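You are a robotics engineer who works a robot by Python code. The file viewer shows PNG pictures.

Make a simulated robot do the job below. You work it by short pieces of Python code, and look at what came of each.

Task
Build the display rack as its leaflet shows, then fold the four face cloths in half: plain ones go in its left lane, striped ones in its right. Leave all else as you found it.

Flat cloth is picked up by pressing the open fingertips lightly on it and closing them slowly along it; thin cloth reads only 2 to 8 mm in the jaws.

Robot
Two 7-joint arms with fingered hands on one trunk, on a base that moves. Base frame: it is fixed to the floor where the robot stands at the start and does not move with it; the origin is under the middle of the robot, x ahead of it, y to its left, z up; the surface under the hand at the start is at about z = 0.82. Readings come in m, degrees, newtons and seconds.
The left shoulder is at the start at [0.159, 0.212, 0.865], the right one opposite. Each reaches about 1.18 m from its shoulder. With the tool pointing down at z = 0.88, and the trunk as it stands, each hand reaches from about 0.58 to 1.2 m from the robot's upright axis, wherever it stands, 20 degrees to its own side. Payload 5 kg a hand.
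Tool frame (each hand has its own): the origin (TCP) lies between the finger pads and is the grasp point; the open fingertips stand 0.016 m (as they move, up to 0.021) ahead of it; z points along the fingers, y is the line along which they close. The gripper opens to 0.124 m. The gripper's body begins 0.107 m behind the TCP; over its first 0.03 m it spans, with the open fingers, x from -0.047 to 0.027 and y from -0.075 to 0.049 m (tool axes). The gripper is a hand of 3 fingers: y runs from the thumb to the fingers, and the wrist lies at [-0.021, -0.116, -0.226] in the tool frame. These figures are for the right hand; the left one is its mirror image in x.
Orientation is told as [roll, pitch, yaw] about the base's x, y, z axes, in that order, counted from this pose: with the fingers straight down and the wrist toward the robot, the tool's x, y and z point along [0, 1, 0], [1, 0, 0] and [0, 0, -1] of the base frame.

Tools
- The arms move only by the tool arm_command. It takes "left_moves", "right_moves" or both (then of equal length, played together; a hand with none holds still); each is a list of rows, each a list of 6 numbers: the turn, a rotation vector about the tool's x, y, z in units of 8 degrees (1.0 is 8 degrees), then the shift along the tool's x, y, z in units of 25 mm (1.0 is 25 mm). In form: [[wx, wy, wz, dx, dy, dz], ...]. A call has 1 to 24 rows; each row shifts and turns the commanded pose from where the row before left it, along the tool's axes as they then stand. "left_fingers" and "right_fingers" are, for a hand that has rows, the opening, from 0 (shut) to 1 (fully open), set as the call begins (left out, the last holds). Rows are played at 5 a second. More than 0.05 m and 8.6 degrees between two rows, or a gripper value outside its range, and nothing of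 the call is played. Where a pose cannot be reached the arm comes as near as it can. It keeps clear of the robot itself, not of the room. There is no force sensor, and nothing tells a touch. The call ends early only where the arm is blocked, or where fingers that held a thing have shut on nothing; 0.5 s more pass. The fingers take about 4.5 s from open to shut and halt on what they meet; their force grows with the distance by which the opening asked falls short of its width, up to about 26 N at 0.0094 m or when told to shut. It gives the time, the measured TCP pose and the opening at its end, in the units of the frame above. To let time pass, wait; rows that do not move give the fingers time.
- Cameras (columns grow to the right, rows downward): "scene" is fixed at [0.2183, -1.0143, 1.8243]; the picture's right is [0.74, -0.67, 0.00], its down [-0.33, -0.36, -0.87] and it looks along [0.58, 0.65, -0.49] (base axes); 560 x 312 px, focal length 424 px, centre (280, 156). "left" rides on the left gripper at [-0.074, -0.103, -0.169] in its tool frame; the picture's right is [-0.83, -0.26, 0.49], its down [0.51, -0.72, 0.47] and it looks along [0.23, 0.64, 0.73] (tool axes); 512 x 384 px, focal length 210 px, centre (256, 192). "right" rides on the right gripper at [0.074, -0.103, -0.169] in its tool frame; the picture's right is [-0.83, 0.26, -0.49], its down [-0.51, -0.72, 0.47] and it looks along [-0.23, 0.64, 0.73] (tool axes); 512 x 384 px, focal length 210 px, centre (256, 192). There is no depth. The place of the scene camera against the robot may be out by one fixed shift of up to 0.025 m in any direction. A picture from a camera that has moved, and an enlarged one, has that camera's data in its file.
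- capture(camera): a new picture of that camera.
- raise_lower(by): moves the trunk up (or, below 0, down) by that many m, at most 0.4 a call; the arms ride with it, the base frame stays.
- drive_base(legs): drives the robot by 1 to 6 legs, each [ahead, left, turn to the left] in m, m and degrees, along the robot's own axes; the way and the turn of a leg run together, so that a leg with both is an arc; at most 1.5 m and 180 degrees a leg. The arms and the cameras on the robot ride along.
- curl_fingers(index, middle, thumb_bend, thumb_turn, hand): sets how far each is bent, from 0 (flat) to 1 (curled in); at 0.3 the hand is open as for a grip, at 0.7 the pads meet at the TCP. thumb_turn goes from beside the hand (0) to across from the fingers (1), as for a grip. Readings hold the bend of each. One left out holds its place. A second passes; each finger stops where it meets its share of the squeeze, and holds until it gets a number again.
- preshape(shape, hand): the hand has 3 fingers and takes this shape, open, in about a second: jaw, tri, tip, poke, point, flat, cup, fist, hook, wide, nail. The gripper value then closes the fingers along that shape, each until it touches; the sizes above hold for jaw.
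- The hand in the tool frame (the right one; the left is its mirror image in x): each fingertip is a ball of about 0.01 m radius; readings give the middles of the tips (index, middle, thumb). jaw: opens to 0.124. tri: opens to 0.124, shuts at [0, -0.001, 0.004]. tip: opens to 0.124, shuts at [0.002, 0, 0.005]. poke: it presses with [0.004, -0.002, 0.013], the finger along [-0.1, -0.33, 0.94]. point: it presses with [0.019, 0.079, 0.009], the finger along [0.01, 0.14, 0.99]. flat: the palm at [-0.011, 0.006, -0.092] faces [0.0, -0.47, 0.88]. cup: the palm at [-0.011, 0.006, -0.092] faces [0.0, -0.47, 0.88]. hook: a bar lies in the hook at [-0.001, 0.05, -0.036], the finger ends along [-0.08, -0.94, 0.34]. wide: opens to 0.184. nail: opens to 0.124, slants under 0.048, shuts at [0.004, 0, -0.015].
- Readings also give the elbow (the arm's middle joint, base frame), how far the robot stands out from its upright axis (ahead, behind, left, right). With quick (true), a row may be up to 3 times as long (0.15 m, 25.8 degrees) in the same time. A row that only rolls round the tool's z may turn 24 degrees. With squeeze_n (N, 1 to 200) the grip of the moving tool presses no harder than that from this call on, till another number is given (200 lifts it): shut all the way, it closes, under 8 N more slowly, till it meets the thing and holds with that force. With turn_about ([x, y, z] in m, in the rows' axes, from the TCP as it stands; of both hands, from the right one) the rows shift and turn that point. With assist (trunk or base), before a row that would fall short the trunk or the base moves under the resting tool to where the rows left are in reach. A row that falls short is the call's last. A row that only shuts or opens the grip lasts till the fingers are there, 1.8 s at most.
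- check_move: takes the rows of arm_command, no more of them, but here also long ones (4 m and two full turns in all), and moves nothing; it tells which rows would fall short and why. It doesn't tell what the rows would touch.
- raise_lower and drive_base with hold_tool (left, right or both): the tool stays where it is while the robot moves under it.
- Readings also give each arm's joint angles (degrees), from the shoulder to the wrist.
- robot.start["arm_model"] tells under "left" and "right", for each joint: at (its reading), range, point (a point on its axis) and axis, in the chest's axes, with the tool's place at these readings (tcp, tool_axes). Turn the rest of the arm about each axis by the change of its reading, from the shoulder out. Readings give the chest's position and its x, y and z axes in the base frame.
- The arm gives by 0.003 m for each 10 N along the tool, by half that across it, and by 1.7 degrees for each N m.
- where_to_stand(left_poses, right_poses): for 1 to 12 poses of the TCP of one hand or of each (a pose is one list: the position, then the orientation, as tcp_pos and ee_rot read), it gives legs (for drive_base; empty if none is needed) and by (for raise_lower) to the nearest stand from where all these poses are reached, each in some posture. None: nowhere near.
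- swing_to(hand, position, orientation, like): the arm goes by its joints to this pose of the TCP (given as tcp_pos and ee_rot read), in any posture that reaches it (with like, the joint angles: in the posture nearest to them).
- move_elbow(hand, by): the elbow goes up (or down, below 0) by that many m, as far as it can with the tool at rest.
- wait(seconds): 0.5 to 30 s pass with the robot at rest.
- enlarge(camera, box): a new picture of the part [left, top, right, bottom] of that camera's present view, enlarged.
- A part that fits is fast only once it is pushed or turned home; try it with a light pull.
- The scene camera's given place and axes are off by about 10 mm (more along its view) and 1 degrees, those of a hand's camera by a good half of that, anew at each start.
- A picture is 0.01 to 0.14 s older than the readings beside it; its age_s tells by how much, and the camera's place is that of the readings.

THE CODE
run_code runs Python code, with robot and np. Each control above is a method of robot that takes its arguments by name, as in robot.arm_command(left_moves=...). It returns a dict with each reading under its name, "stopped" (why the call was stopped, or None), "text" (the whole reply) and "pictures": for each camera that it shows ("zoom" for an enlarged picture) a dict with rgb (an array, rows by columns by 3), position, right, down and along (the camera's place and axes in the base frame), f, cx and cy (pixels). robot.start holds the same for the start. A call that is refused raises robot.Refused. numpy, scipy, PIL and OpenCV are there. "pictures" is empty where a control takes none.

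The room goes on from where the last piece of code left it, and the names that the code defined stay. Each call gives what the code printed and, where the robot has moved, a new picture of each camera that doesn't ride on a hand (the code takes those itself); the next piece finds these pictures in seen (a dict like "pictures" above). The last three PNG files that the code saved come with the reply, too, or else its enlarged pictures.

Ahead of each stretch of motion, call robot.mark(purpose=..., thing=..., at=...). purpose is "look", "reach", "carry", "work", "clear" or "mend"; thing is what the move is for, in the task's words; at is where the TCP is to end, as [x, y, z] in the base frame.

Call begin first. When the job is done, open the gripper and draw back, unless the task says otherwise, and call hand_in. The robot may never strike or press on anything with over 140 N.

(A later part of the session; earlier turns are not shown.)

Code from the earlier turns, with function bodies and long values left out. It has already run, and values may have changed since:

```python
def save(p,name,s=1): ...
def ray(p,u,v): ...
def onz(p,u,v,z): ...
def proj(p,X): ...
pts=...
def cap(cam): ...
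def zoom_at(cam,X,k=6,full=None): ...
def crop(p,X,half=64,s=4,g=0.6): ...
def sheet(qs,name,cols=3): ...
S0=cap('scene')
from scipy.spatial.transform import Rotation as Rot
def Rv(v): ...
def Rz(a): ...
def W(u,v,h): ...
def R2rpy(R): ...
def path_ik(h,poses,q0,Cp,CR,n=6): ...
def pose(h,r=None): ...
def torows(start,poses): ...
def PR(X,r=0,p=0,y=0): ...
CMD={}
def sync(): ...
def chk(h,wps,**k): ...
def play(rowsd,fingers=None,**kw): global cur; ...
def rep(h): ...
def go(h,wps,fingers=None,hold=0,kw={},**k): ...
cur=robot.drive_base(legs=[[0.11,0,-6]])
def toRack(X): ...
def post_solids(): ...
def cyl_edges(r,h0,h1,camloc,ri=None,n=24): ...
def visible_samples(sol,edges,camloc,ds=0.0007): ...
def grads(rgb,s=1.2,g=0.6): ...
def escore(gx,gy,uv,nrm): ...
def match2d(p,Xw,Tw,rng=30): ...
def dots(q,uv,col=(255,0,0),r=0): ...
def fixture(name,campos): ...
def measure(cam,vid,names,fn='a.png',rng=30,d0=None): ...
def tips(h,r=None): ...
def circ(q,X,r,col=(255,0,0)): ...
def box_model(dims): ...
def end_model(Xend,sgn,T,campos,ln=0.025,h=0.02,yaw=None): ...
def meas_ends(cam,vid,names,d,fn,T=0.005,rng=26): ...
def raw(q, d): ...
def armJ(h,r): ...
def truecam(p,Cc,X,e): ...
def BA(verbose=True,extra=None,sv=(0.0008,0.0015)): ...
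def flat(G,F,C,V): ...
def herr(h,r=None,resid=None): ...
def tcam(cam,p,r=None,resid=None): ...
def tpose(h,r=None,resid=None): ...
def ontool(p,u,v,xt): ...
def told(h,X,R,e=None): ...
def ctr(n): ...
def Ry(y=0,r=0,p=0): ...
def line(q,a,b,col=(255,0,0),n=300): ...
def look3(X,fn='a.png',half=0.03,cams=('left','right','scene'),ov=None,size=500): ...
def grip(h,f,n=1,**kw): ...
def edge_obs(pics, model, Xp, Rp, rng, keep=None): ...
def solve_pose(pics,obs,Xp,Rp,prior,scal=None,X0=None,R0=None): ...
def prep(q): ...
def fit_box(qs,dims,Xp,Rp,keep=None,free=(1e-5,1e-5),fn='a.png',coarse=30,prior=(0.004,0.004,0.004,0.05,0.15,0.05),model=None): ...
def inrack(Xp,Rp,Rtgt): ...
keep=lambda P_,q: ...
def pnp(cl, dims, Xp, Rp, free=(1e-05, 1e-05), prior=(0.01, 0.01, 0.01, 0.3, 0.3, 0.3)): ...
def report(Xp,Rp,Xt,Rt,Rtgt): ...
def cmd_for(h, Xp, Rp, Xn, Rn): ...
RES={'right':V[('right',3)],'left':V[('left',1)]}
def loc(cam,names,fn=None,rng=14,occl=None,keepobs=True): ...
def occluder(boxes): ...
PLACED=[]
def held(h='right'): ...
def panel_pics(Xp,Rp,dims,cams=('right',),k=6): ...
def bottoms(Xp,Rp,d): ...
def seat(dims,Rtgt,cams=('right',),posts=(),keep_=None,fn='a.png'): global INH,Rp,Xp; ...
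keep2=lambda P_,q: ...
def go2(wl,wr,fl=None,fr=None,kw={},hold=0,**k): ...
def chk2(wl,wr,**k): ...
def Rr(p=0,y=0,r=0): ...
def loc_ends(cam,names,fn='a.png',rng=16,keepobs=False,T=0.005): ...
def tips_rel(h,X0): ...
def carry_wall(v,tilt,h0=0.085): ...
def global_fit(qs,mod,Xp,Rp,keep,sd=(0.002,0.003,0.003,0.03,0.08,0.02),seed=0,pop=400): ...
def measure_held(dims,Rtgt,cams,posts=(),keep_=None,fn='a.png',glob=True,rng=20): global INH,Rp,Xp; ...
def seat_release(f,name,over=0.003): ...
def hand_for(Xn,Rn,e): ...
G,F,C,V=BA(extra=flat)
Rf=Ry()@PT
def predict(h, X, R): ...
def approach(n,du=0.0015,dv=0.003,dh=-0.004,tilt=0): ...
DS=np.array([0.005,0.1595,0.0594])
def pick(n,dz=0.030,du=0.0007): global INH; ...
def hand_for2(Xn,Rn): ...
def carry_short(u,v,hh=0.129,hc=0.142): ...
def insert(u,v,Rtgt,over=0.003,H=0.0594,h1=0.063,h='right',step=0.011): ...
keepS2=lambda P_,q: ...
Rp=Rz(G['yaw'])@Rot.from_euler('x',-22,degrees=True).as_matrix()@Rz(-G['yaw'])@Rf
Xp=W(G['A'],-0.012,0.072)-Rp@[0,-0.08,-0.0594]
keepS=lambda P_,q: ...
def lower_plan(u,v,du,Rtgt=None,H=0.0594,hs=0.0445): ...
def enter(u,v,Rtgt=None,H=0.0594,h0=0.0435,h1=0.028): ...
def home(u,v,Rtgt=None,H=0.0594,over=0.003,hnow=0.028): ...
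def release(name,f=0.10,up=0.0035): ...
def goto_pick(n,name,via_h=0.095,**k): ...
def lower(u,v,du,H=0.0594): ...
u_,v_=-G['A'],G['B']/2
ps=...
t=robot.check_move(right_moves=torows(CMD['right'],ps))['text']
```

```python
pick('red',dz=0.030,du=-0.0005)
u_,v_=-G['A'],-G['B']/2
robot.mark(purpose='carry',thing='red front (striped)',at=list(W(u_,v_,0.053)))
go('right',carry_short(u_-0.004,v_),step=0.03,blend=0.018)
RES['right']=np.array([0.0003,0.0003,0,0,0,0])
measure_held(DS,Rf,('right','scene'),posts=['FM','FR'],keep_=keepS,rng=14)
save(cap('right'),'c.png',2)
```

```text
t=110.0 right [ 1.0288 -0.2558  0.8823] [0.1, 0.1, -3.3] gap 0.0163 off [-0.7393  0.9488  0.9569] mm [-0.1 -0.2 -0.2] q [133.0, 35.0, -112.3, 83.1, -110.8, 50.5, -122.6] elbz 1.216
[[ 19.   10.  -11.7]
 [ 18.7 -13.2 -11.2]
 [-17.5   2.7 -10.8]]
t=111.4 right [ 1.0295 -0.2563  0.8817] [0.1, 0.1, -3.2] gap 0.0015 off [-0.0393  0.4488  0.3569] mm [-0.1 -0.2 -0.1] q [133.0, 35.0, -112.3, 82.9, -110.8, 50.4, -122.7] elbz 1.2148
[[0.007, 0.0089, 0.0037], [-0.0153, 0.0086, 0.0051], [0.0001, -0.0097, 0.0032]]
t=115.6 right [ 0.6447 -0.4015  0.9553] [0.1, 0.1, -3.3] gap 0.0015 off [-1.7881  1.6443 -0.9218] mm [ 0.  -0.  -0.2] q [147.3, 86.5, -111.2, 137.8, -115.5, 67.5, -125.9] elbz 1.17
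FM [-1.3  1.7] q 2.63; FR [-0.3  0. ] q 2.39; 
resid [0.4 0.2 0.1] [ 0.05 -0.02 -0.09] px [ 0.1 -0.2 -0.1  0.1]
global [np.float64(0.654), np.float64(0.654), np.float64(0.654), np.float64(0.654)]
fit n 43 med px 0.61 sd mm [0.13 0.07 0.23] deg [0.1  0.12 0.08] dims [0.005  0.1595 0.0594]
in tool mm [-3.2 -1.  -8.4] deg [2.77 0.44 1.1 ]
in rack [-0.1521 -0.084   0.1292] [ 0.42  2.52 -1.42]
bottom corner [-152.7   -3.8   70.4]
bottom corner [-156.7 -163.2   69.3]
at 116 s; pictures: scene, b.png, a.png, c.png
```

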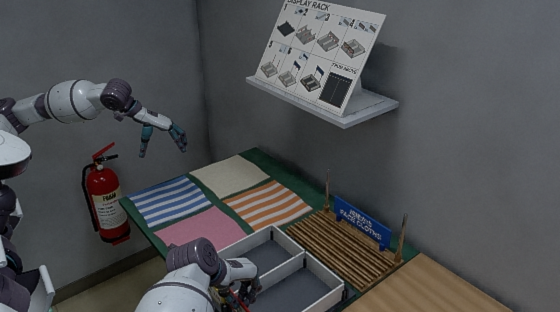

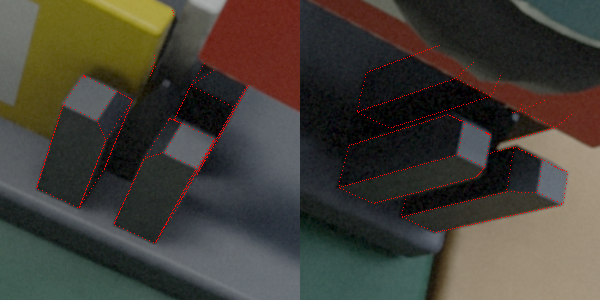

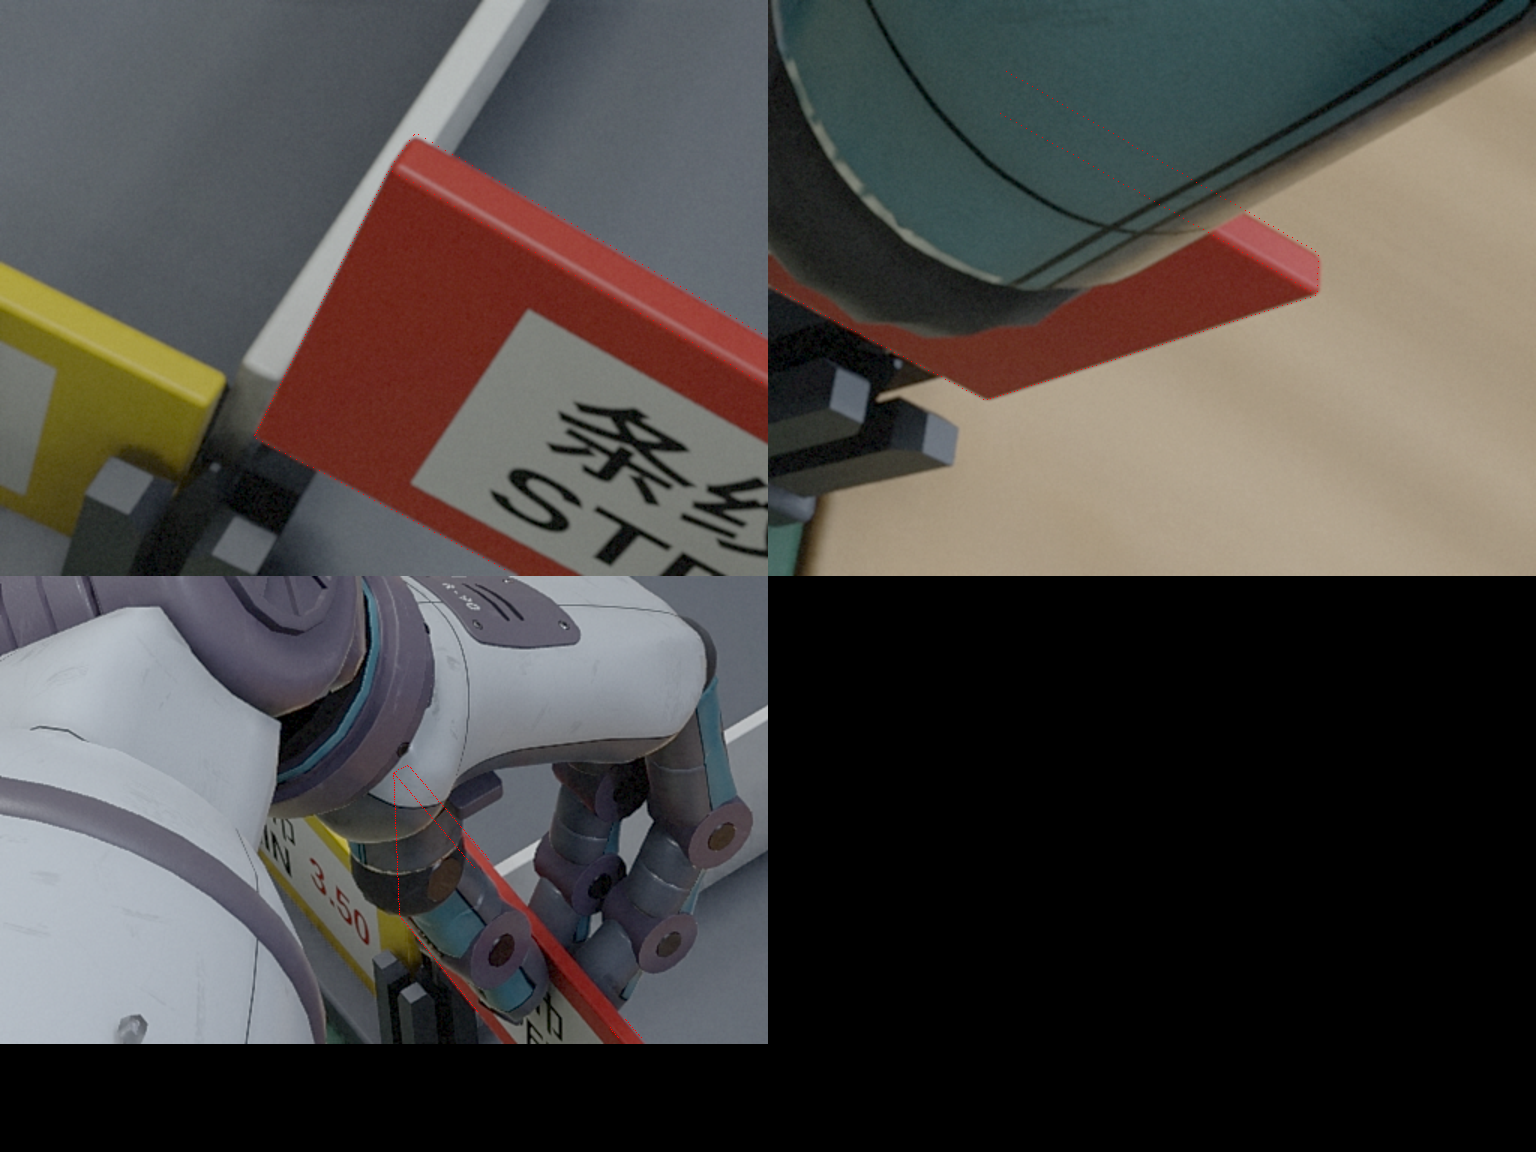

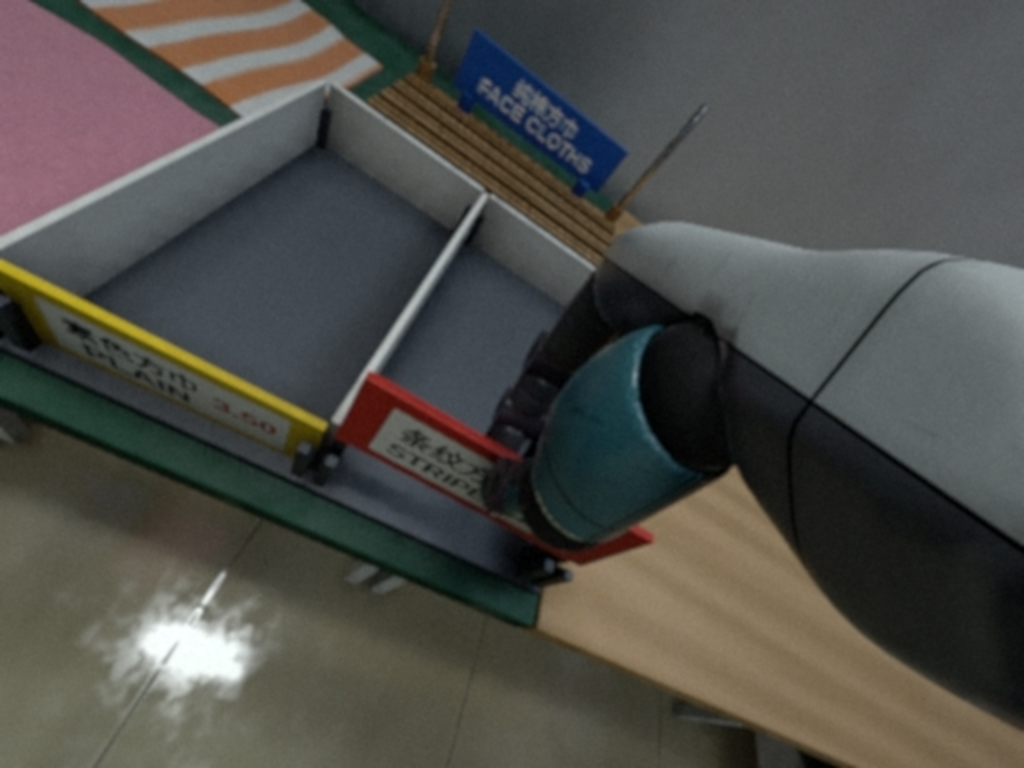

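```python
robot.mark(purpose='work',thing='red front into the right front posts',at=list(W(u_,v_,0.052)))
lower(u_,v_,-0.004)
measure_held(DS,Rf,('right','scene'),posts=['FM','FR'],keep_=keepS,rng=10,glob=False)
```

```text
t=117.0 right [ 0.65   -0.4022  0.9306] [-0.6, -2.6, -2.0] gap 0.0015 off [-1.0354  1.3137 -0.4265] mm [-0.2 -0.2 -0.3] q [143.9, 87.2, -112.5, 138.4, -122.1, 63.3, -124.9] elbz 1.163
FM [ 4.2 -2.7] q 2.33; FR [ 2.8 -3.1] q 2.6; 
resid [-0.3  0.6 -0.2] [ 0.06  0.01 -0.08] px [ 0.  -0.1 -0.1  0.1]
fit n 39 med px 0.34 sd mm [0.1  0.07 0.17] deg [0.11 0.1  0.08] dims [0.005  0.1595 0.0594]
in tool mm [-3.3 -0.6 -7.7] deg [2.98 0.29 1.28]
in rack [-0.1472 -0.0841  0.1036] [-0.4   0.06 -0.29]
bottom corner [-146.9   -4.7   43.6]
bottom corner [-147.7 -164.2   44.7]
at 117 s; pictures: scene, b.png, a.png
```

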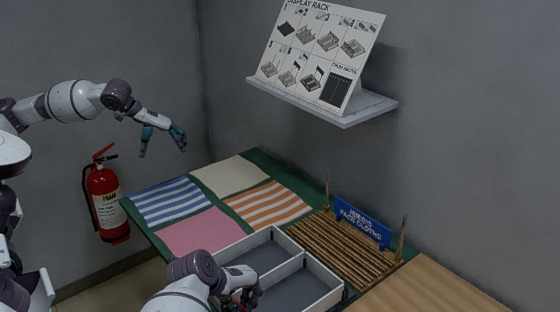

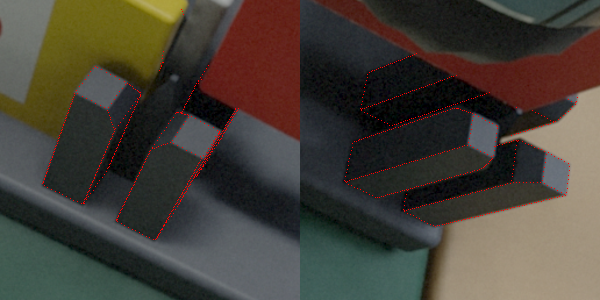

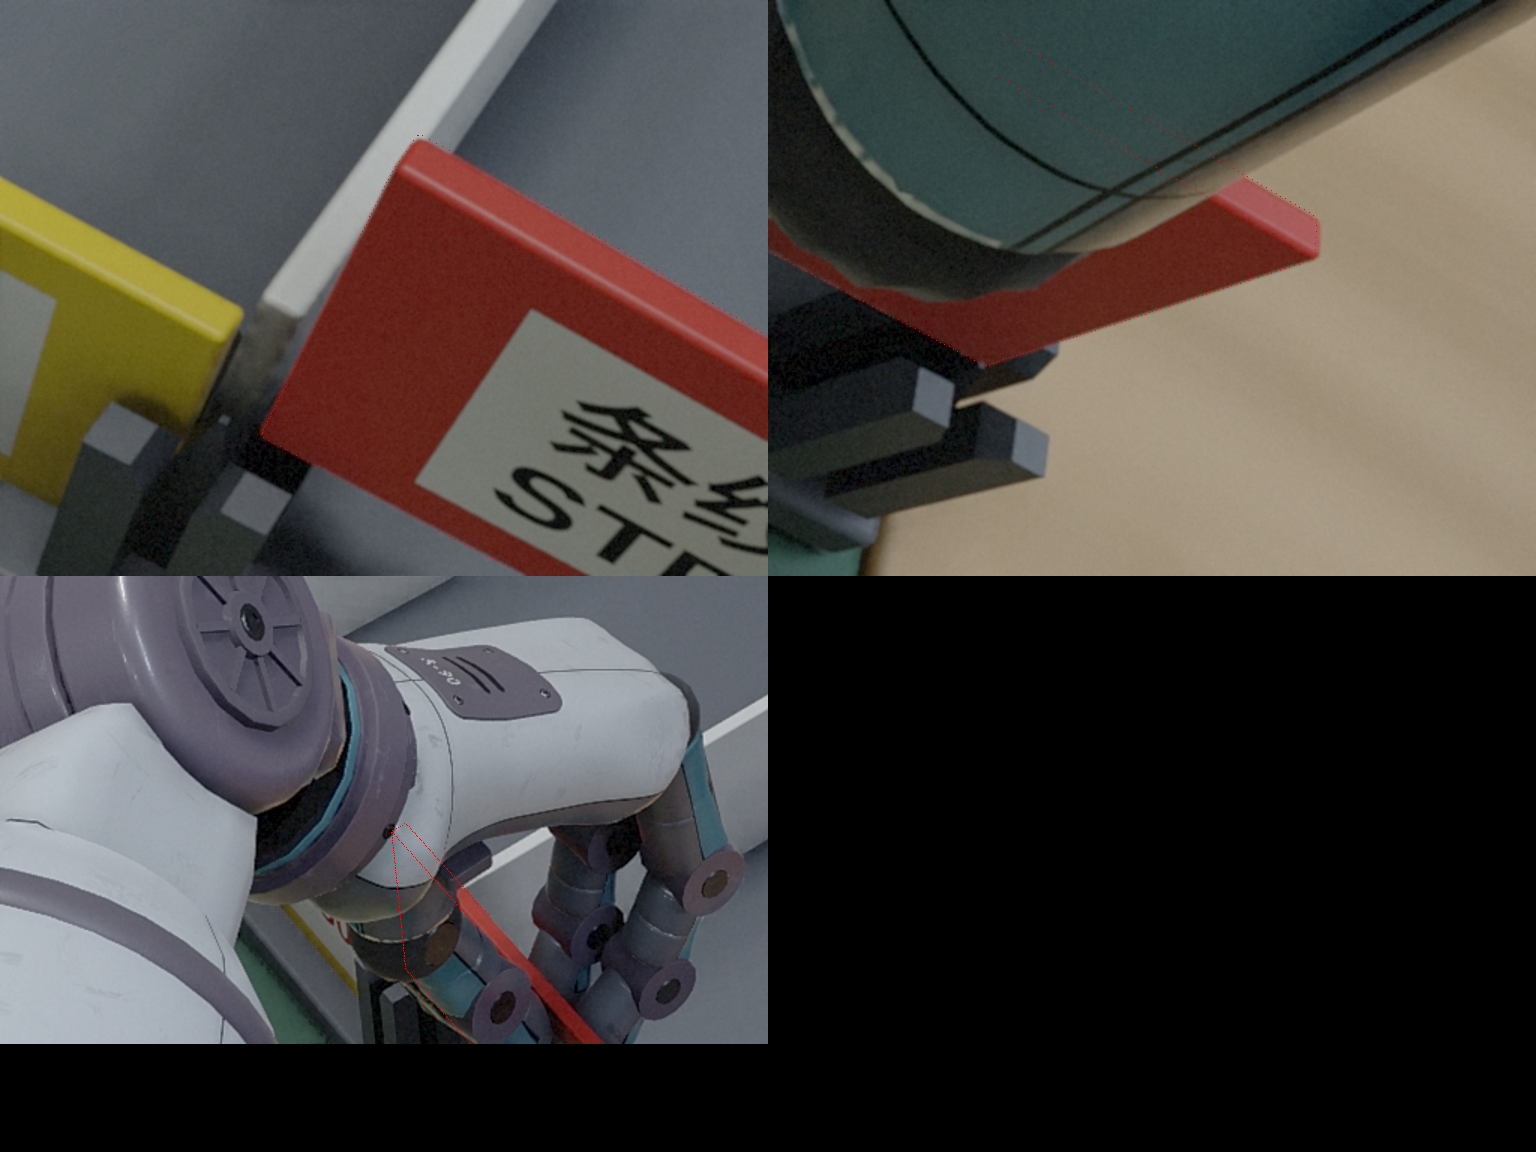

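```python
home(u_,v_+0.0002,hnow=0.045,over=0.0035)
measure_held(DS,Rf,('right',),posts=['FM','FR'],keep_=keepS2,rng=10,glob=False,fn='c.png')
PLACED.append((W(u_,v_,0.06),Rf,DS))
feat3=[W(0.399,0.16,0.02),W(0.399,0.16,0.175),W(0.397,0.093,0.02),W(0.397,-0.107,0.02),W(0.398,-0.171,0.02),W(0.398,-0.171,0.175)]
qs=[crop(tcam('scene',zoom_at('scene',proj(tcam('scene',S0),X),6,S0)),X,62.5,4) for X in feat3]
shRod=sheet(qs,'a.png')
```

```text
t=118.8 right [ 0.65   -0.4016  0.8854] [-0.2, -3.0, -1.5] gap 0.001 off [-1.1334  1.6849  2.0451] mm [-0.2 -0.5 -0.1] q [138.6, 87.1, -114.5, 138.0, -129.1, 58.6, -122.1] elbz 1.157
FM [-1.8  2.9] q 2.1; FR [-0.8  2.4] q 2.77; 
resid [0.3 0.6 0.1] [ 0.07 -0.   -0.11] px [ 0.1 -0.2 -0.1  0.1]
fit n 22 med px 0.34 sd mm [0.59 0.34 0.84] deg [0.78 0.33 0.58] dims [0.005  0.1595 0.0594]
in tool mm [-2.3  1.2 -5.1] deg [ 4.17 -2.45  3.24]
in rack [-0.1447 -0.0824  0.0561] [-2.66  0.81 -1.82]
bottom corner [-143.1   -5.6   -7. ]
bottom corner [-148.1 -164.8    0.5]
at 119 s; pictures: scene, b.png, c.png, a.png
```

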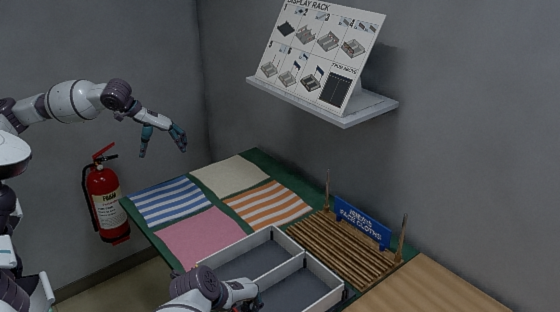

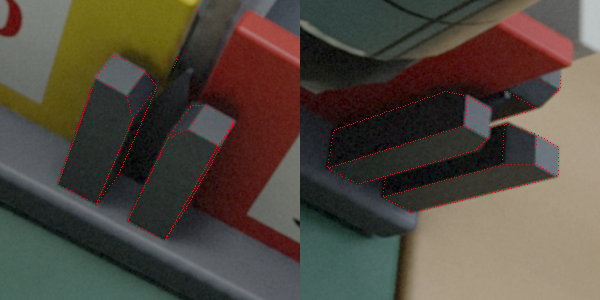

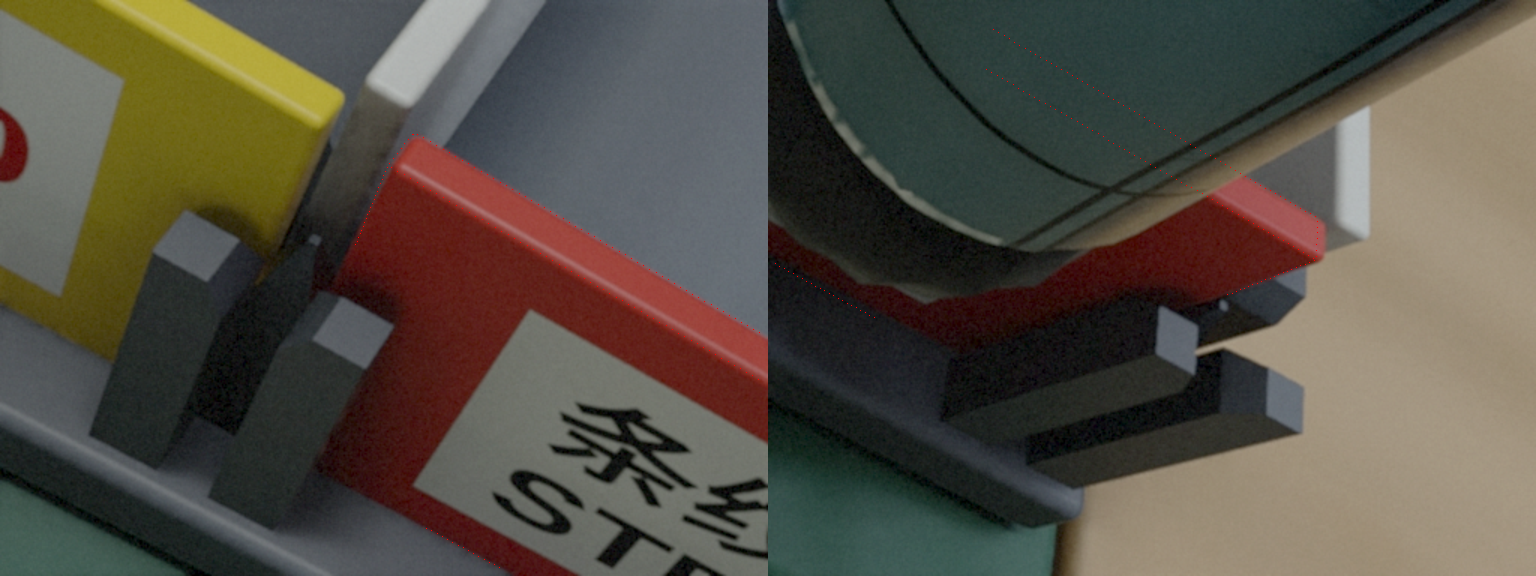

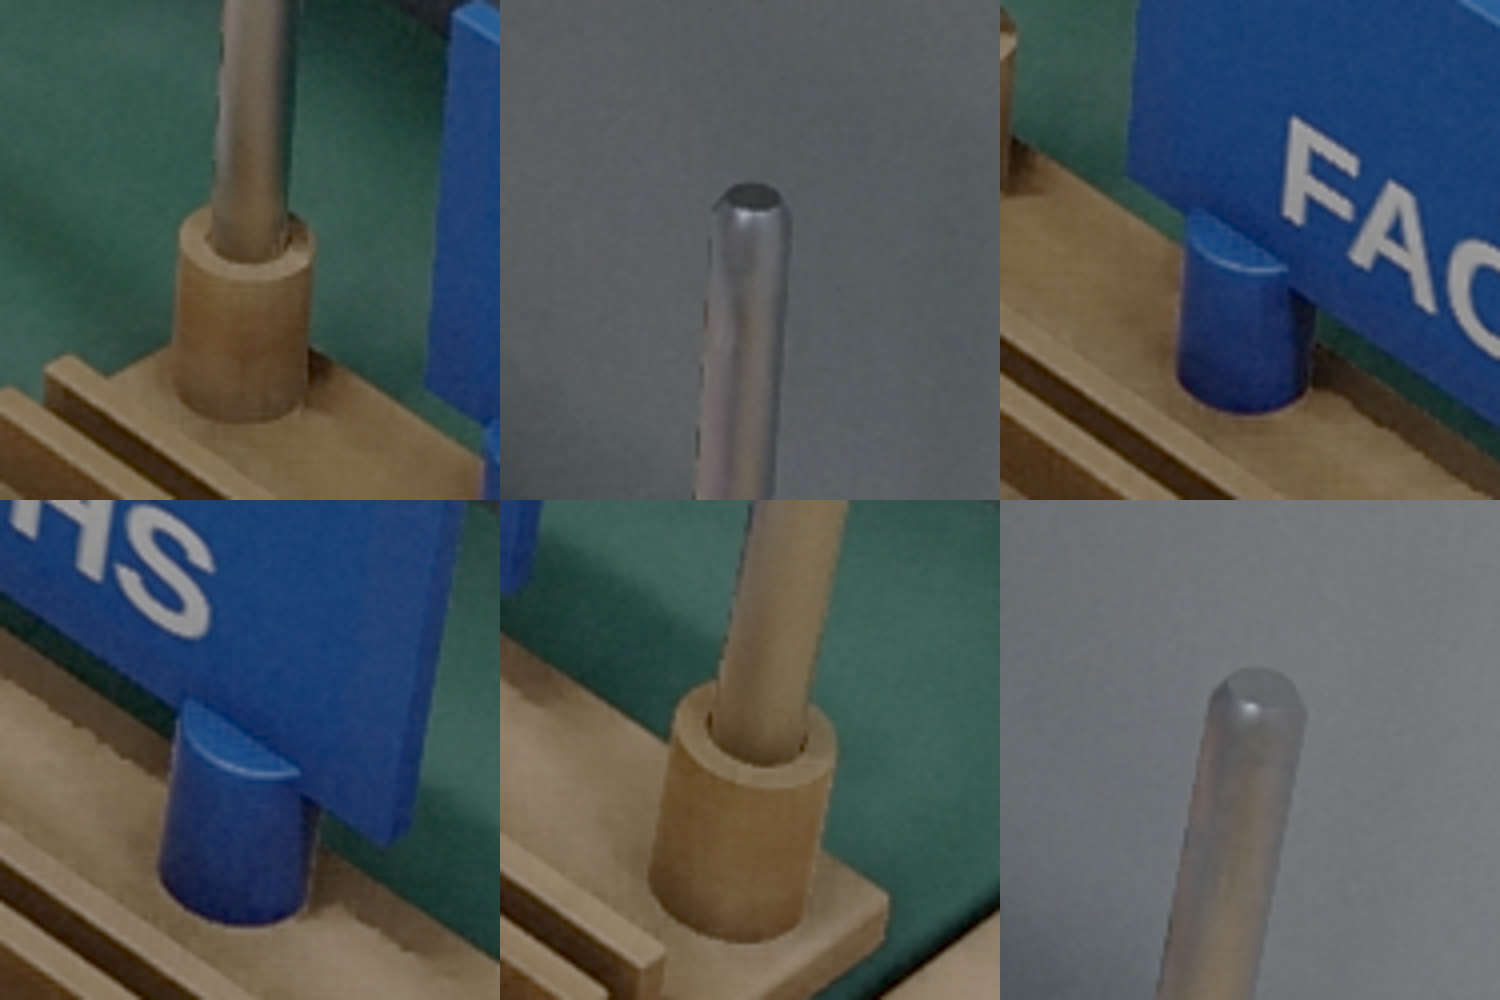

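```python
def RB(psi,pitch=10):
    # fingers level along heading psi (dipping by pitch), index on top
    M=np.array([[0,0,1],[0,-1,0],[1,0,0.]]).T
    return Rz(np.radians(psi))@Rot.from_euler('y',pitch,degrees=True).as_matrix()@M
Cp=np.array(cur['chest position']); CR=np.array(cur['chest axes']).T; print(Cp)
def PP(X,R): return list(X)+list(R2rpy(R))
tg={'rodR':W(0.398,-0.171,0.16),'sockR':W(G['su'],-G['sv'],0.165),'rodL':W(0.399,0.16,0.16),'sockL':W(G['su'],G['sv'],0.165)}
for psi in(-45,-30,-15,0,15,30,45,60,75):
    q0=path_ik('right',[PP([0.85,-0.45,1.05],RB(psi,10))],cur['right_joint angles'],Cp,CR,n=14)[0][0]
    s=f"psi {psi}: "
    for k,X in tg.items():
        q,err,mg,el=path_ik('right',[PP(X,RB(psi,10))],q0,Cp,CR,n=5)[0]
        s+=f"\n    {k} e{err*1000:.0f} m{mg.min():.0f}(j{mg.argmin()+1}) q{q.round()} elbow{el.round(2)}"
    print(s)
```

```text
[ 0.1833 -0.0125  1.1663]
psi -45: 
    rodR e23 m0(j4) q[ 115.   -2. -125.    2. -139.   78.    2.] elbow[ 0.65 -0.23  1.07]
    sockR e0 m3(j6) q[ 140.   21. -136.   85. -127.  112.   38.] elbow[ 0.6  -0.42  1.27]
    rodL e72 m3(j2) q[ 117.  -20. -128.    6. -135.   97.    5.] elbow[ 0.63 -0.08  1.09]
    sockL e0 m0(j6) q[ 140.   -0. -139.   76. -108.  115.   43.] elbow[ 0.64 -0.25  1.28]
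psi -30: 
    rodR e0 m19(j5) q[ 125.   15. -127.   40. -145.   78.   14.] elbow[ 0.64 -0.37  1.15]
    sockR e0 m8(j6) q[ 141.   30. -134.   96. -143.  107.   34.] elbow[ 0.57 -0.48  1.26]
    rodL e14 m2(j4) q[ 115.  -20. -126.    4. -140.   83.    3.] elbow[ 0.63 -0.08  1.07]
    sockL e0 m5(j6) q[ 142.    7. -136.   89. -122.  110.   42.] elbow[ 0.63 -0.3   1.29]
psi -15: 
    rodR e0 m10(j5) q[ 130.   24. -129.   57. -154.   69.   18.] elbow[ 0.6  -0.44  1.19]
    sockR e0 m6(j5) q[ 141.   39. -132.  105. -158.   98.   28.] elbow[ 0.52 -0.54  1.25]
    rodL e0 m20(j3) q[ 126.   -2. -127.   45. -143.   84.   16.] elbow[ 0.66 -0.23  1.16]
    sockL e0 m10(j6) q[ 143.   15. -134.  100. -139.  105.   39.] elbow[ 0.62 -0.37  1.29]
psi 0: 
    rodR e0 m0(j5) q[ 133.   31. -131.   64. -164.   55.   22.] elbow[ 0.57 -0.49  1.2 ]
    sockR e4 m0(j3) q[ 151.   39. -147.  109. -164.   82.   35.] elbow[ 0.5  -0.55  1.31]
    rodL e0 m13(j5) q[ 131.    6. -129.   61. -151.   74.   20.] elbow[ 0.65 -0.3   1.2 ]
    sockL e0 m9(j5) q[ 142.   24. -133.  108. -155.   97.   34.] elbow[ 0.59 -0.44  1.28]
psi 15: 
    rodR e57 m0(j2) q[  97.  -23.   68.   72. -164.   26. -172.] elbow[ 0.61 -0.11  0.97]
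    sockR e45 m0(j2) q[  68.  -23.   41.  109. -164.   49. -146.] elbow[ 0.48 -0.09  0.8 ]
    rodL e96 m0(j2) q[  83.  -23.   31.   60. -164.    7. -148.] elbow[ 0.56 -0.09  0.89]
    sockL e103 m0(j2) q[  54.  -23.   19.  110. -164.   36. -136.] elbow[ 0.39 -0.07  0.75]
psi 30: 
    rodR e0 m13(j5) q[  82.   23.   -8.   61. -151.   28. -102.] elbow[ 0.52 -0.44  0.9 ]
    sockR e0 m3(j5) q[  56.   11.   12.  108. -161.   52. -104.] elbow[ 0.39 -0.35  0.74]
    rodL e50 m0(j2) q[  82.  -23.   30.   67. -164.   26. -147.] elbow[ 0.55 -0.09  0.89]
    sockL e46 m0(j2) q[  57.  -23.   20.  111. -164.   50. -136.] elbow[ 0.41 -0.07  0.77]
psi 45: 
    rodR e0 m33(j7) q[  93.   35.  -35.   49.  -89.   22. -139.] elbow[ 0.51 -0.52  0.98]
    sockR e0 m29(j5) q[  56.   38.   -4.  102. -135.   38.  -98.] elbow[ 0.33 -0.54  0.82]
    rodL e0 m2(j5) q[  81.    6.  -15.   68. -162.   32.  -98.] elbow[ 0.55 -0.31  0.87]
    sockL e0 m4(j5) q[  57.    9.   -3.  111. -160.   52. -101.] elbow[ 0.4  -0.32  0.74]
psi 60: 
    rodR e6 m0(j7) q[ 100.   24.   -7.   26.  -90.   48. -172.] elbow[ 0.57 -0.46  1.02]
    sockR e0 m45(j7) q[  73.   61.  -38.   92.  -81.   17. -127.] elbow[ 0.32 -0.65  0.98]
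    rodL e0 m51(j2) q[ 103.   28.  -68.   59. -107.    9. -100.] elbow[ 0.57 -0.46  1.02]
    sockL e0 m29(j5) q[  66.   37.  -24.  104. -135.   34.  -91.] elbow[ 0.39 -0.53  0.85]
psi 75: 
    rodR e57 m0(j7) q[ 101.   24.   -3.   24.  -94.   60. -172.] elbow[ 0.58 -0.46  1.03]
    sockR e0 m23(j7) q[  68.   37.   -4.   80.  -83.   56. -149.] elbow[ 0.39 -0.54  0.86]
    rodL e0 m11(j7) q[  95.   13.  -26.   42.  -86.   41. -161.] elbow[ 0.6  -0.36  0.97]
    sockL e0 m46(j7) q[  73.   43.  -32.   95.  -93.   31. -126.] elbow[ 0.41 -0.56  0.9 ]
at 119 s; pictures: none, as the robot has not moved
```

```python
R4=cap('right'); fc=tcam('right',R4,resid=RES['right'])
rodsG={'L':W(0.399,0.16,0.181),'R':W(0.398,-0.171,0.181)}
print({k:proj(fc,X) for k,X in rodsG.items()})
hb={'L':(249,245),'R':(758,732)}
for k,i,j,top in(('L',0,1,(752,196)),('R',4,5,(1258,684))):
    for hh in(0.022,0.026): print(k,'cup top at h',hh,toRack(onz(shRod[i],*hb[k],G['z']+hh)))
    o,d=ray(shRod[j],*top); o2,d2=ray(*pts['rod'+k][1]); print(k,'top',toRack(F['rod'+k]),[toRack(onz(shRod[j],*top,G['z']+h)) for h in(0.181,0.185)])
Rb=RB(-20,12); Xr=W(0.398,-0.171,0.160); pre=Xr-Rb@[-0.002,0,0.0043]-Rb[:,2]*0.05
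X0,R0_=CMD['right']
wr=[(X0+[0,0,0.06],R0_),(np.array([0.80,-0.45,1.04]),R0_@Rv(Rot.from_matrix(R0_.T@Rb).as_rotvec()*0.5)),(pre-Rb[:,2]*0.08+[0,0,0.02],Rb),(pre,Rb)]
chk('right',wr,step=0.04,blend=0.03)
```

```text
{'L': array([256.8372, -66.368 ]), 'R': array([371.5439,  43.2821])}
L cup top at h 0.022 [0.398  0.1591 0.022 ]
L cup top at h 0.026 [0.3941 0.1554 0.026 ]
L top [0.3983 0.1602 0.1824] [array([0.4029, 0.1644, 0.181 ]), array([0.3983, 0.16  , 0.185 ])]
R cup top at h 0.022 [ 0.3993 -0.1708  0.022 ]
R cup top at h 0.026 [ 0.3954 -0.1731  0.026 ]
R top [ 0.3973 -0.1711  0.182 ] [array([ 0.4031, -0.1675,  0.181 ]), array([ 0.3985, -0.1703,  0.185 ])]
24 rows; every row is in reach
right fingertips at the last pose, as now bent (base frame): [[1.14, -0.513, 1.017], [1.136, -0.512, 0.994], [1.144, -0.495, 1.01]]
at 119 s; pictures: scene
```

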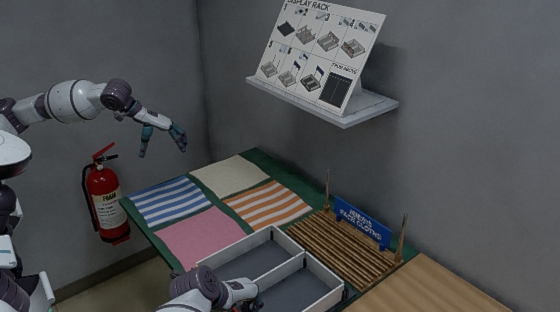

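```python
robot.mark(purpose='clear',thing='red front (striped)',at=list(X0+[0,0,0.06])); grip('right',0.13)
Xr=W(0.3985,-0.171,0.163); Tg=predict('right',Xr-Rb@[-0.002,0,0.0043],Rb) if False else (Xr-Rb@[-0.002,0,0.0043]-[0,0.001,0.003],Rb)
pre=Tg[0]-Rb[:,2]*0.05
wr=[(X0+[0,0,0.06],R0_),(np.array([0.80,-0.45,1.04]),R0_@Rv(Rot.from_matrix(R0_.T@Rb).as_rotvec()*0.5)),(pre-Rb[:,2]*0.08+[0,0,0.02],Rb),(pre,Rb)]
robot.mark(purpose='reach',thing='right rod',at=list(Tg[0]))
go('right',wr,fingers=0.30,step=0.04,blend=0.03)
R5=cap('right'); save(R5,'a.png',2); print(cur['right_fingertips'])
save(zoom_at('scene',proj(tcam('scene',S0),pose('right')[0]-[0.05,0,0]),2.2,S0),'b.png',2.5)
```

```text
t=120.1 right [ 0.6499 -0.4016  0.8834] [-0.2, -2.9, -1.5] gap 0.016 off [-1.2334  1.6849  0.0451] mm [-0.2 -0.4 -0.1] q [138.4, 87.1, -114.6, 138.0, -129.3, 58.5, -122.0] elbz 1.157
[[0.0081, 0.0181, 0.0054], [-0.016, 0.0178, 0.0049], [-0.0003, -0.0189, 0.0036]]
t=126.4 right [ 1.1386 -0.5038  1.0114] [78.1, 0.0, -110.2] gap 0.0348 off [-1.8159  0.0296  1.5171] mm [-0.  -0.1 -0.2] q [131.0, 29.3, -121.9, 68.2, -154.9, 81.8, 14.5] elbz 1.196
[[0.0079, 0.0283, 0.005], [-0.0156, 0.0272, 0.0052], [0.0002, -0.0286, 0.0042]]
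at 126 s; pictures: scene, a.png, b.png
```

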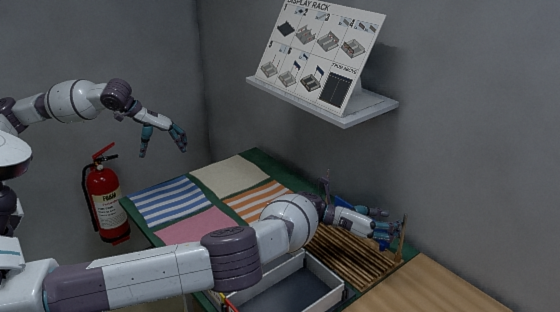

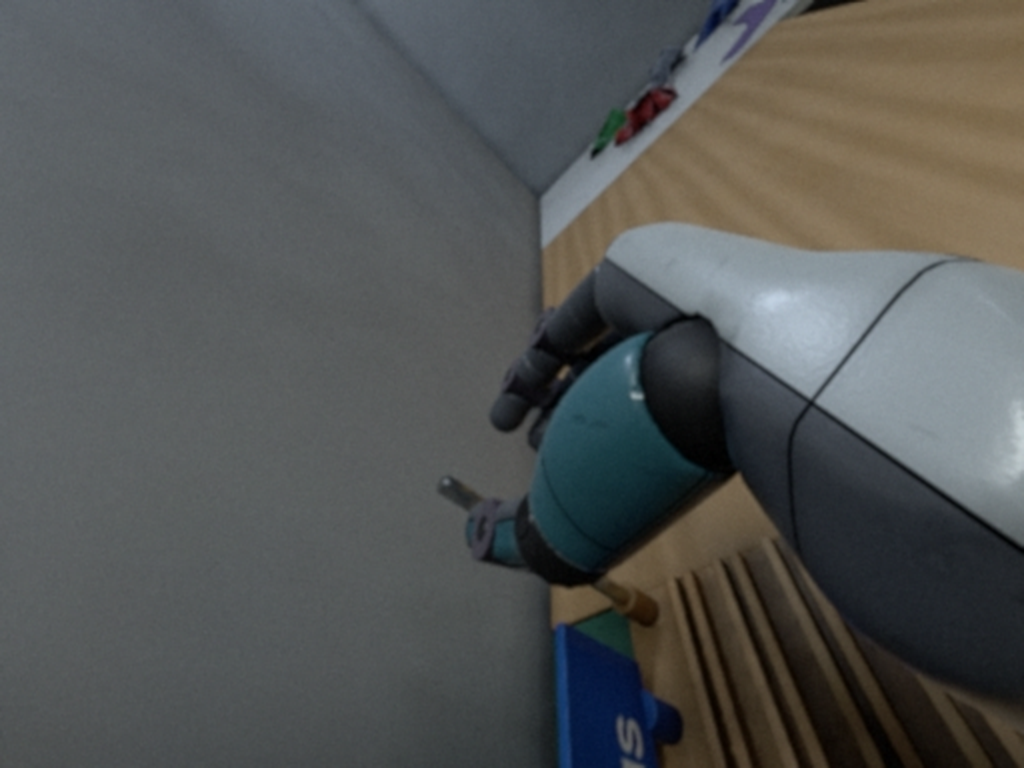

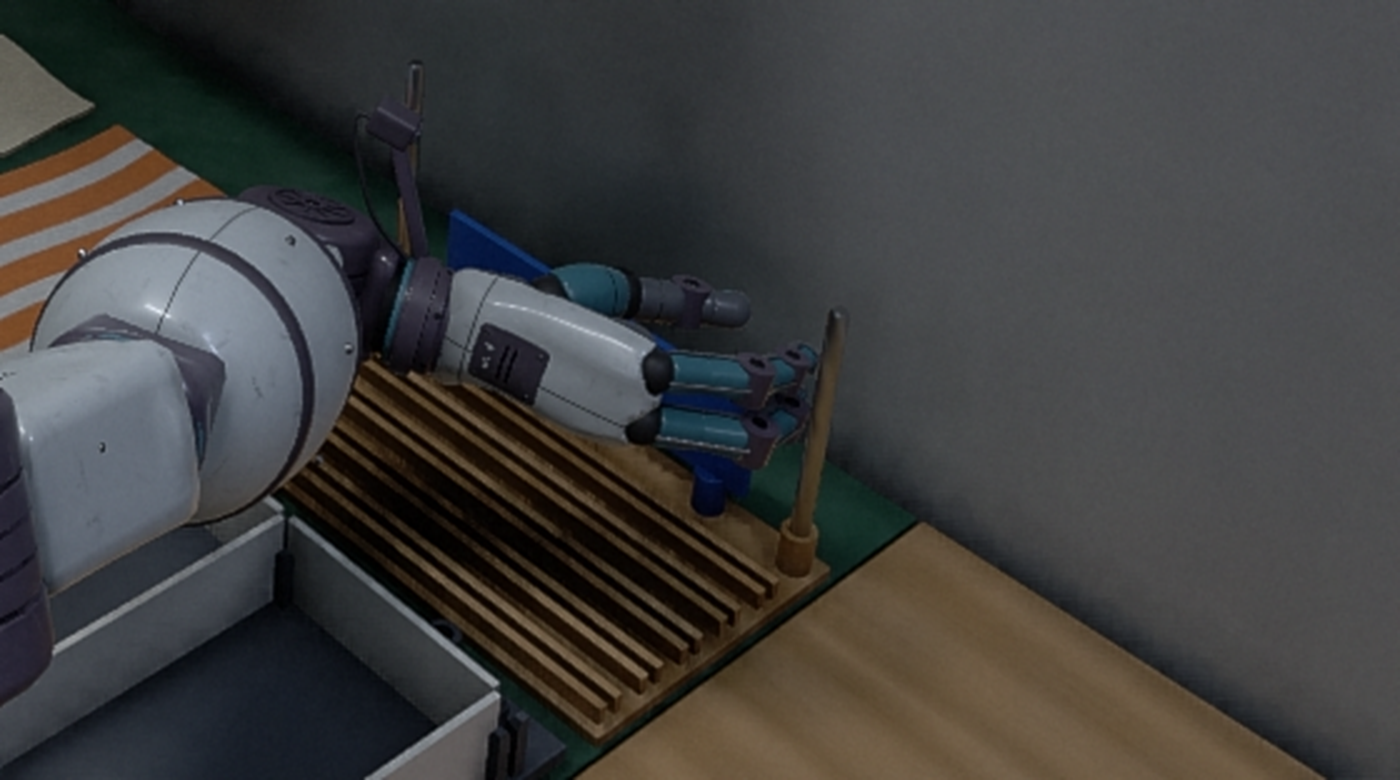

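```python
RES['right']=np.zeros(6)
Xt,Rt=tpose('right',resid=RES['right'])
def hcirc(q,X,r,col=(255,0,0),R=np.eye(3)):
    t=np.linspace(0,2*np.pi,80)[:,None]; dots(q,proj(q,X+r*(np.cos(t)*R[:,0]+np.sin(t)*R[:,1])),col)
def ovr(q):
    for t in cur['right_fingertips']: circ(q,Xt+Rt@t,0.0105,(0,255,0))
    hcirc(q,W(0.3985,-0.171,0.185),0.004); hcirc(q,W(0.3985,-0.171,0.022),0.0095); hcirc(q,W(0.3985,-0.171,0.180),0.006)
a=look3(W(0.3985,-0.171,0.183),'a.png',half=0.02,cams=('right','scene','left'),ov=ovr)
b=look3(W(0.3985,-0.171,0.022),'b.png',half=0.025,cams=('right','scene'),ov=ovr)
c=look3(Xt,'c.png',half=0.045,cams=('right','scene','left'),ov=ovr)
```

```text
left out of view
left out of view
at 126 s; pictures: a.png, b.png, c.png
```

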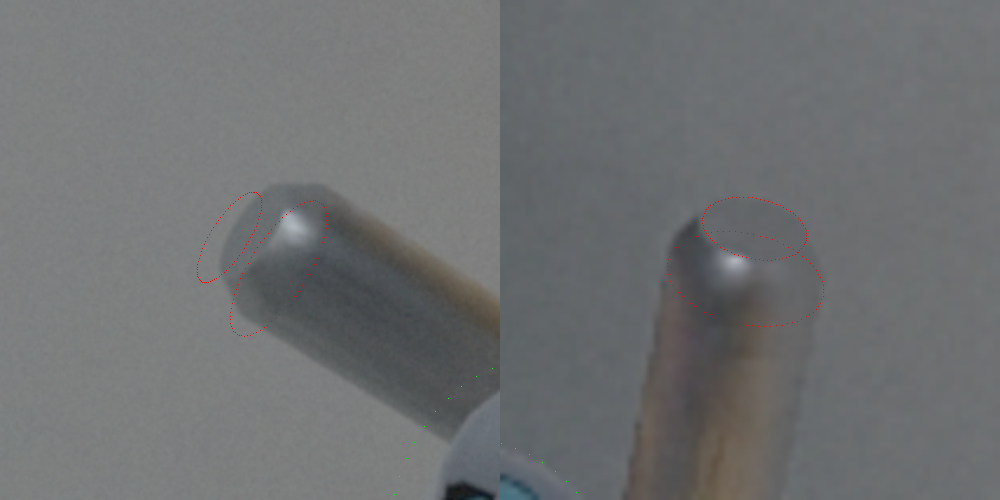

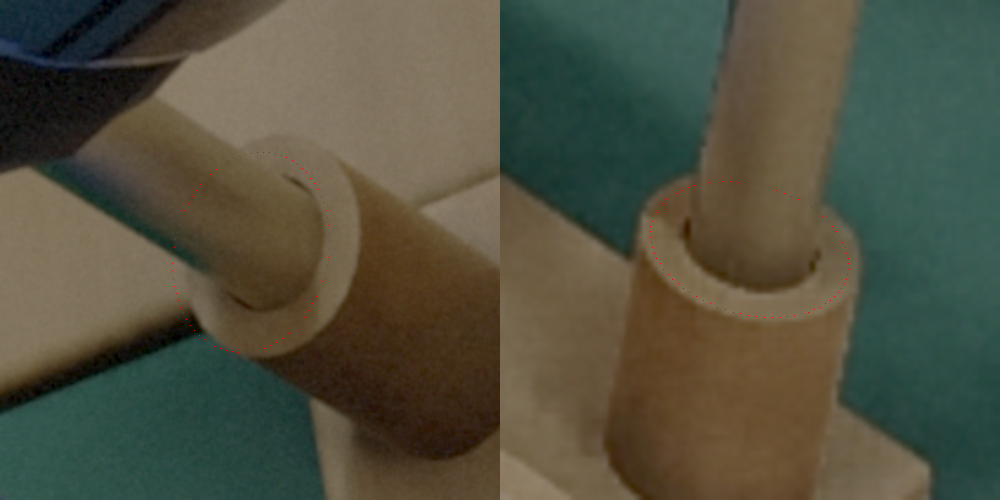

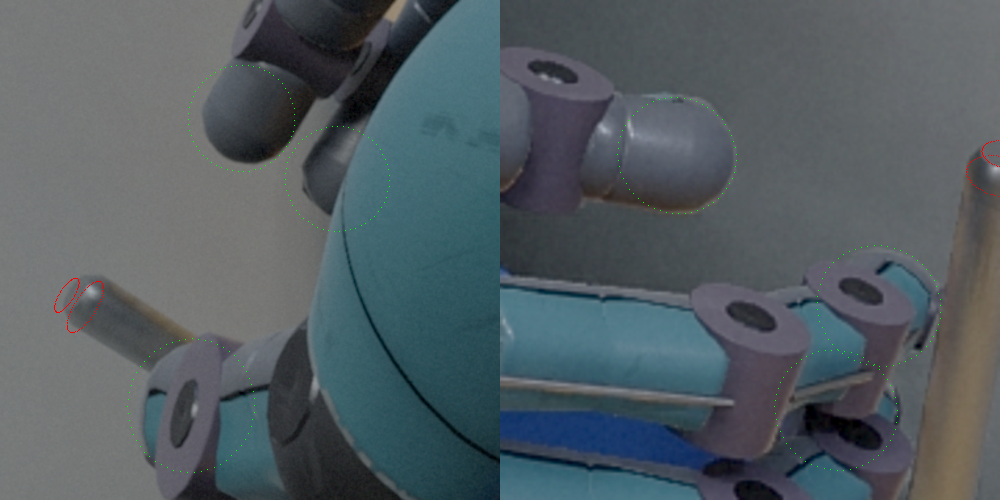

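```python
Xr=W(0.3985,-0.171,0.163); Rbt=Rt
d=Xr-(Xt+Rt@[-0.002,-0.0003,0.0043]); print(d)
X0,R0_=CMD['right']; go('right',[(X0+d,R0_)],step=0.014)
Xt,Rt=tpose('right',resid=RES['right']); print('rod in tool',Rt.T@(Xr-Xt))
grip('right',0)
Xt,Rt=tpose('right',resid=RES['right'])
c=look3(Xt,'c.png',half=0.035,cams=('right','scene'),ov=ovr,size=700)
```

```text
[ 0.047  -0.0176 -0.0135]
t=127.9 right [ 1.1852 -0.5218  0.9981] [78.1, 0.0, -110.1] gap 0.0348 off [-2.2167 -0.4009  1.6899] mm [-0.  -0.1 -0.1] q [127.1, 24.3, -121.0, 54.2, -154.3, 74.2, 11.8] elbz 1.168
rod in tool [-0.0022 -0.0008  0.0045]
t=130.0 right [ 1.1853 -0.5217  0.9978] [78.1, -0.1, -110.1] gap 0.0053 off [-2.1167 -0.3009  1.3899] mm [-0.1 -0.1 -0.1] q [127.1, 24.3, -121.0, 54.1, -154.3, 74.2, 11.7] elbz 1.168
[[0.0084, 0.0139, 0.005], [-0.0152, 0.0139, 0.0046], [-0.0001, -0.0125, 0.0033]]
at 130 s; pictures: scene, c.png
```

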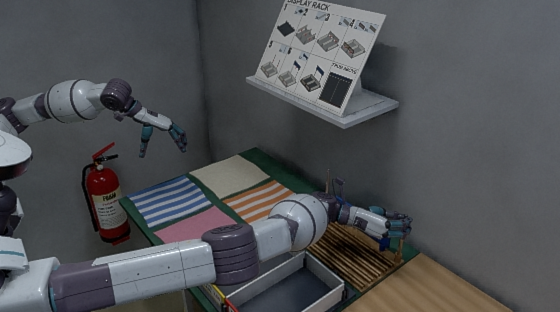

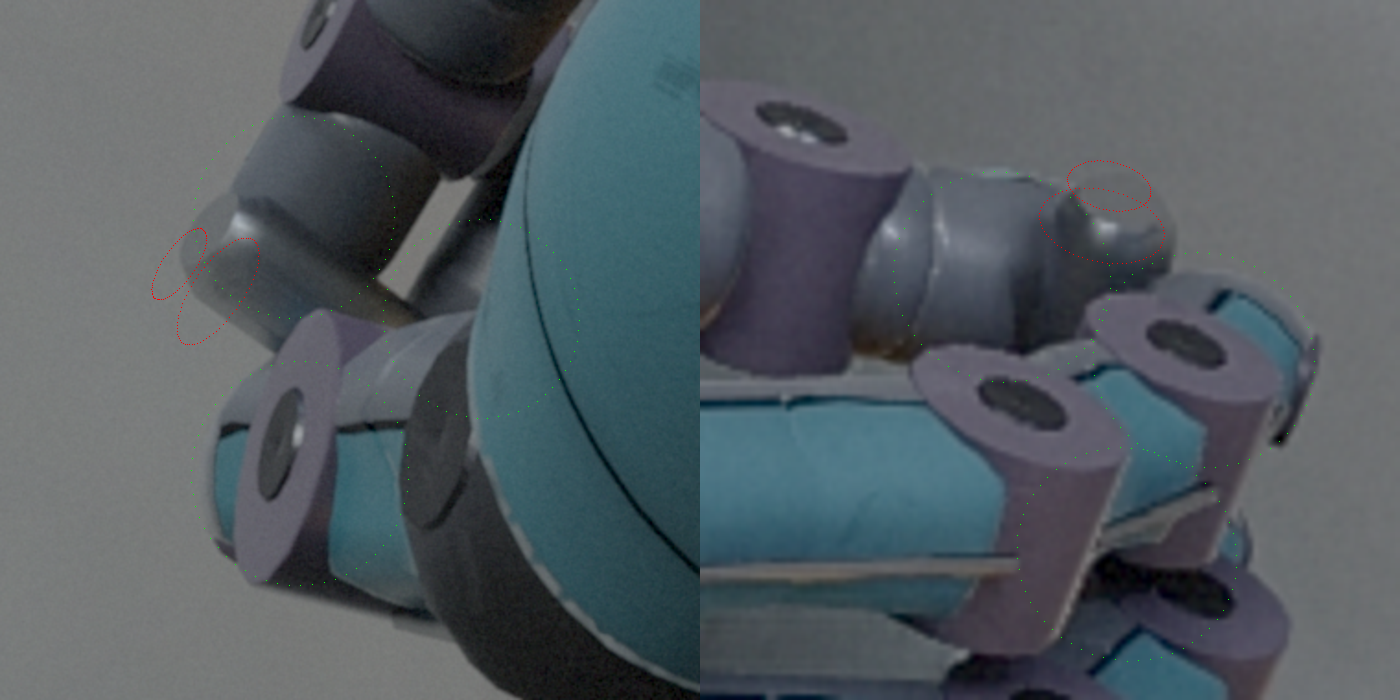

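```python
X0,R0_=CMD['right']; LR=0.189
INH=(Rt.T@(W(0.3985,-0.171,0.185)-Xt),Rt.T@np.eye(3))
dd=W(G['su']+0.004,-G['sv'],0.066+LR)-W(0.3985,-0.171,0.185); dirn=dd*[1,1,0]/np.linalg.norm(dd[:2])
wr=[(X0+[0,0,0.05],R0_),(X0+[0,0,0.074]+dirn*0.04,R0_),(X0+dd,R0_)]
chk('right',wr+[(X0+dd-[0,0,0.07],R0_)],step=0.03,blend=0.01)
robot.mark(purpose='carry',thing='right rod',at=list(X0+dd-[0,0,0.066]))
go('right',wr,step=0.022,blend=0.012)
R6=cap('right'); save(R6,'a.png',2)
save(zoom_at('scene',proj(tcam('scene',S0),W(G['su'],-G['sv'],0.14)),3,S0),'b.png',2.5)
```

```text
14 rows; every row is in reach
right fingertips at the last pose, as now bent (base frame): [[0.971, -0.454, 1.004], [0.966, -0.452, 0.982], [0.977, -0.428, 0.996]]
t=133.5 right [ 0.9691 -0.4381  1.067 ] [78.0, -0.1, -110.1] gap 0.0055 off [-2.1272  0.6256  0.5899] mm [-0.1  0.  -0.1] q [141.3, 40.8, -122.7, 104.1, -154.0, 103.6, 19.0] elbz 1.2582
at 134 s; pictures: scene, a.png, b.png
```

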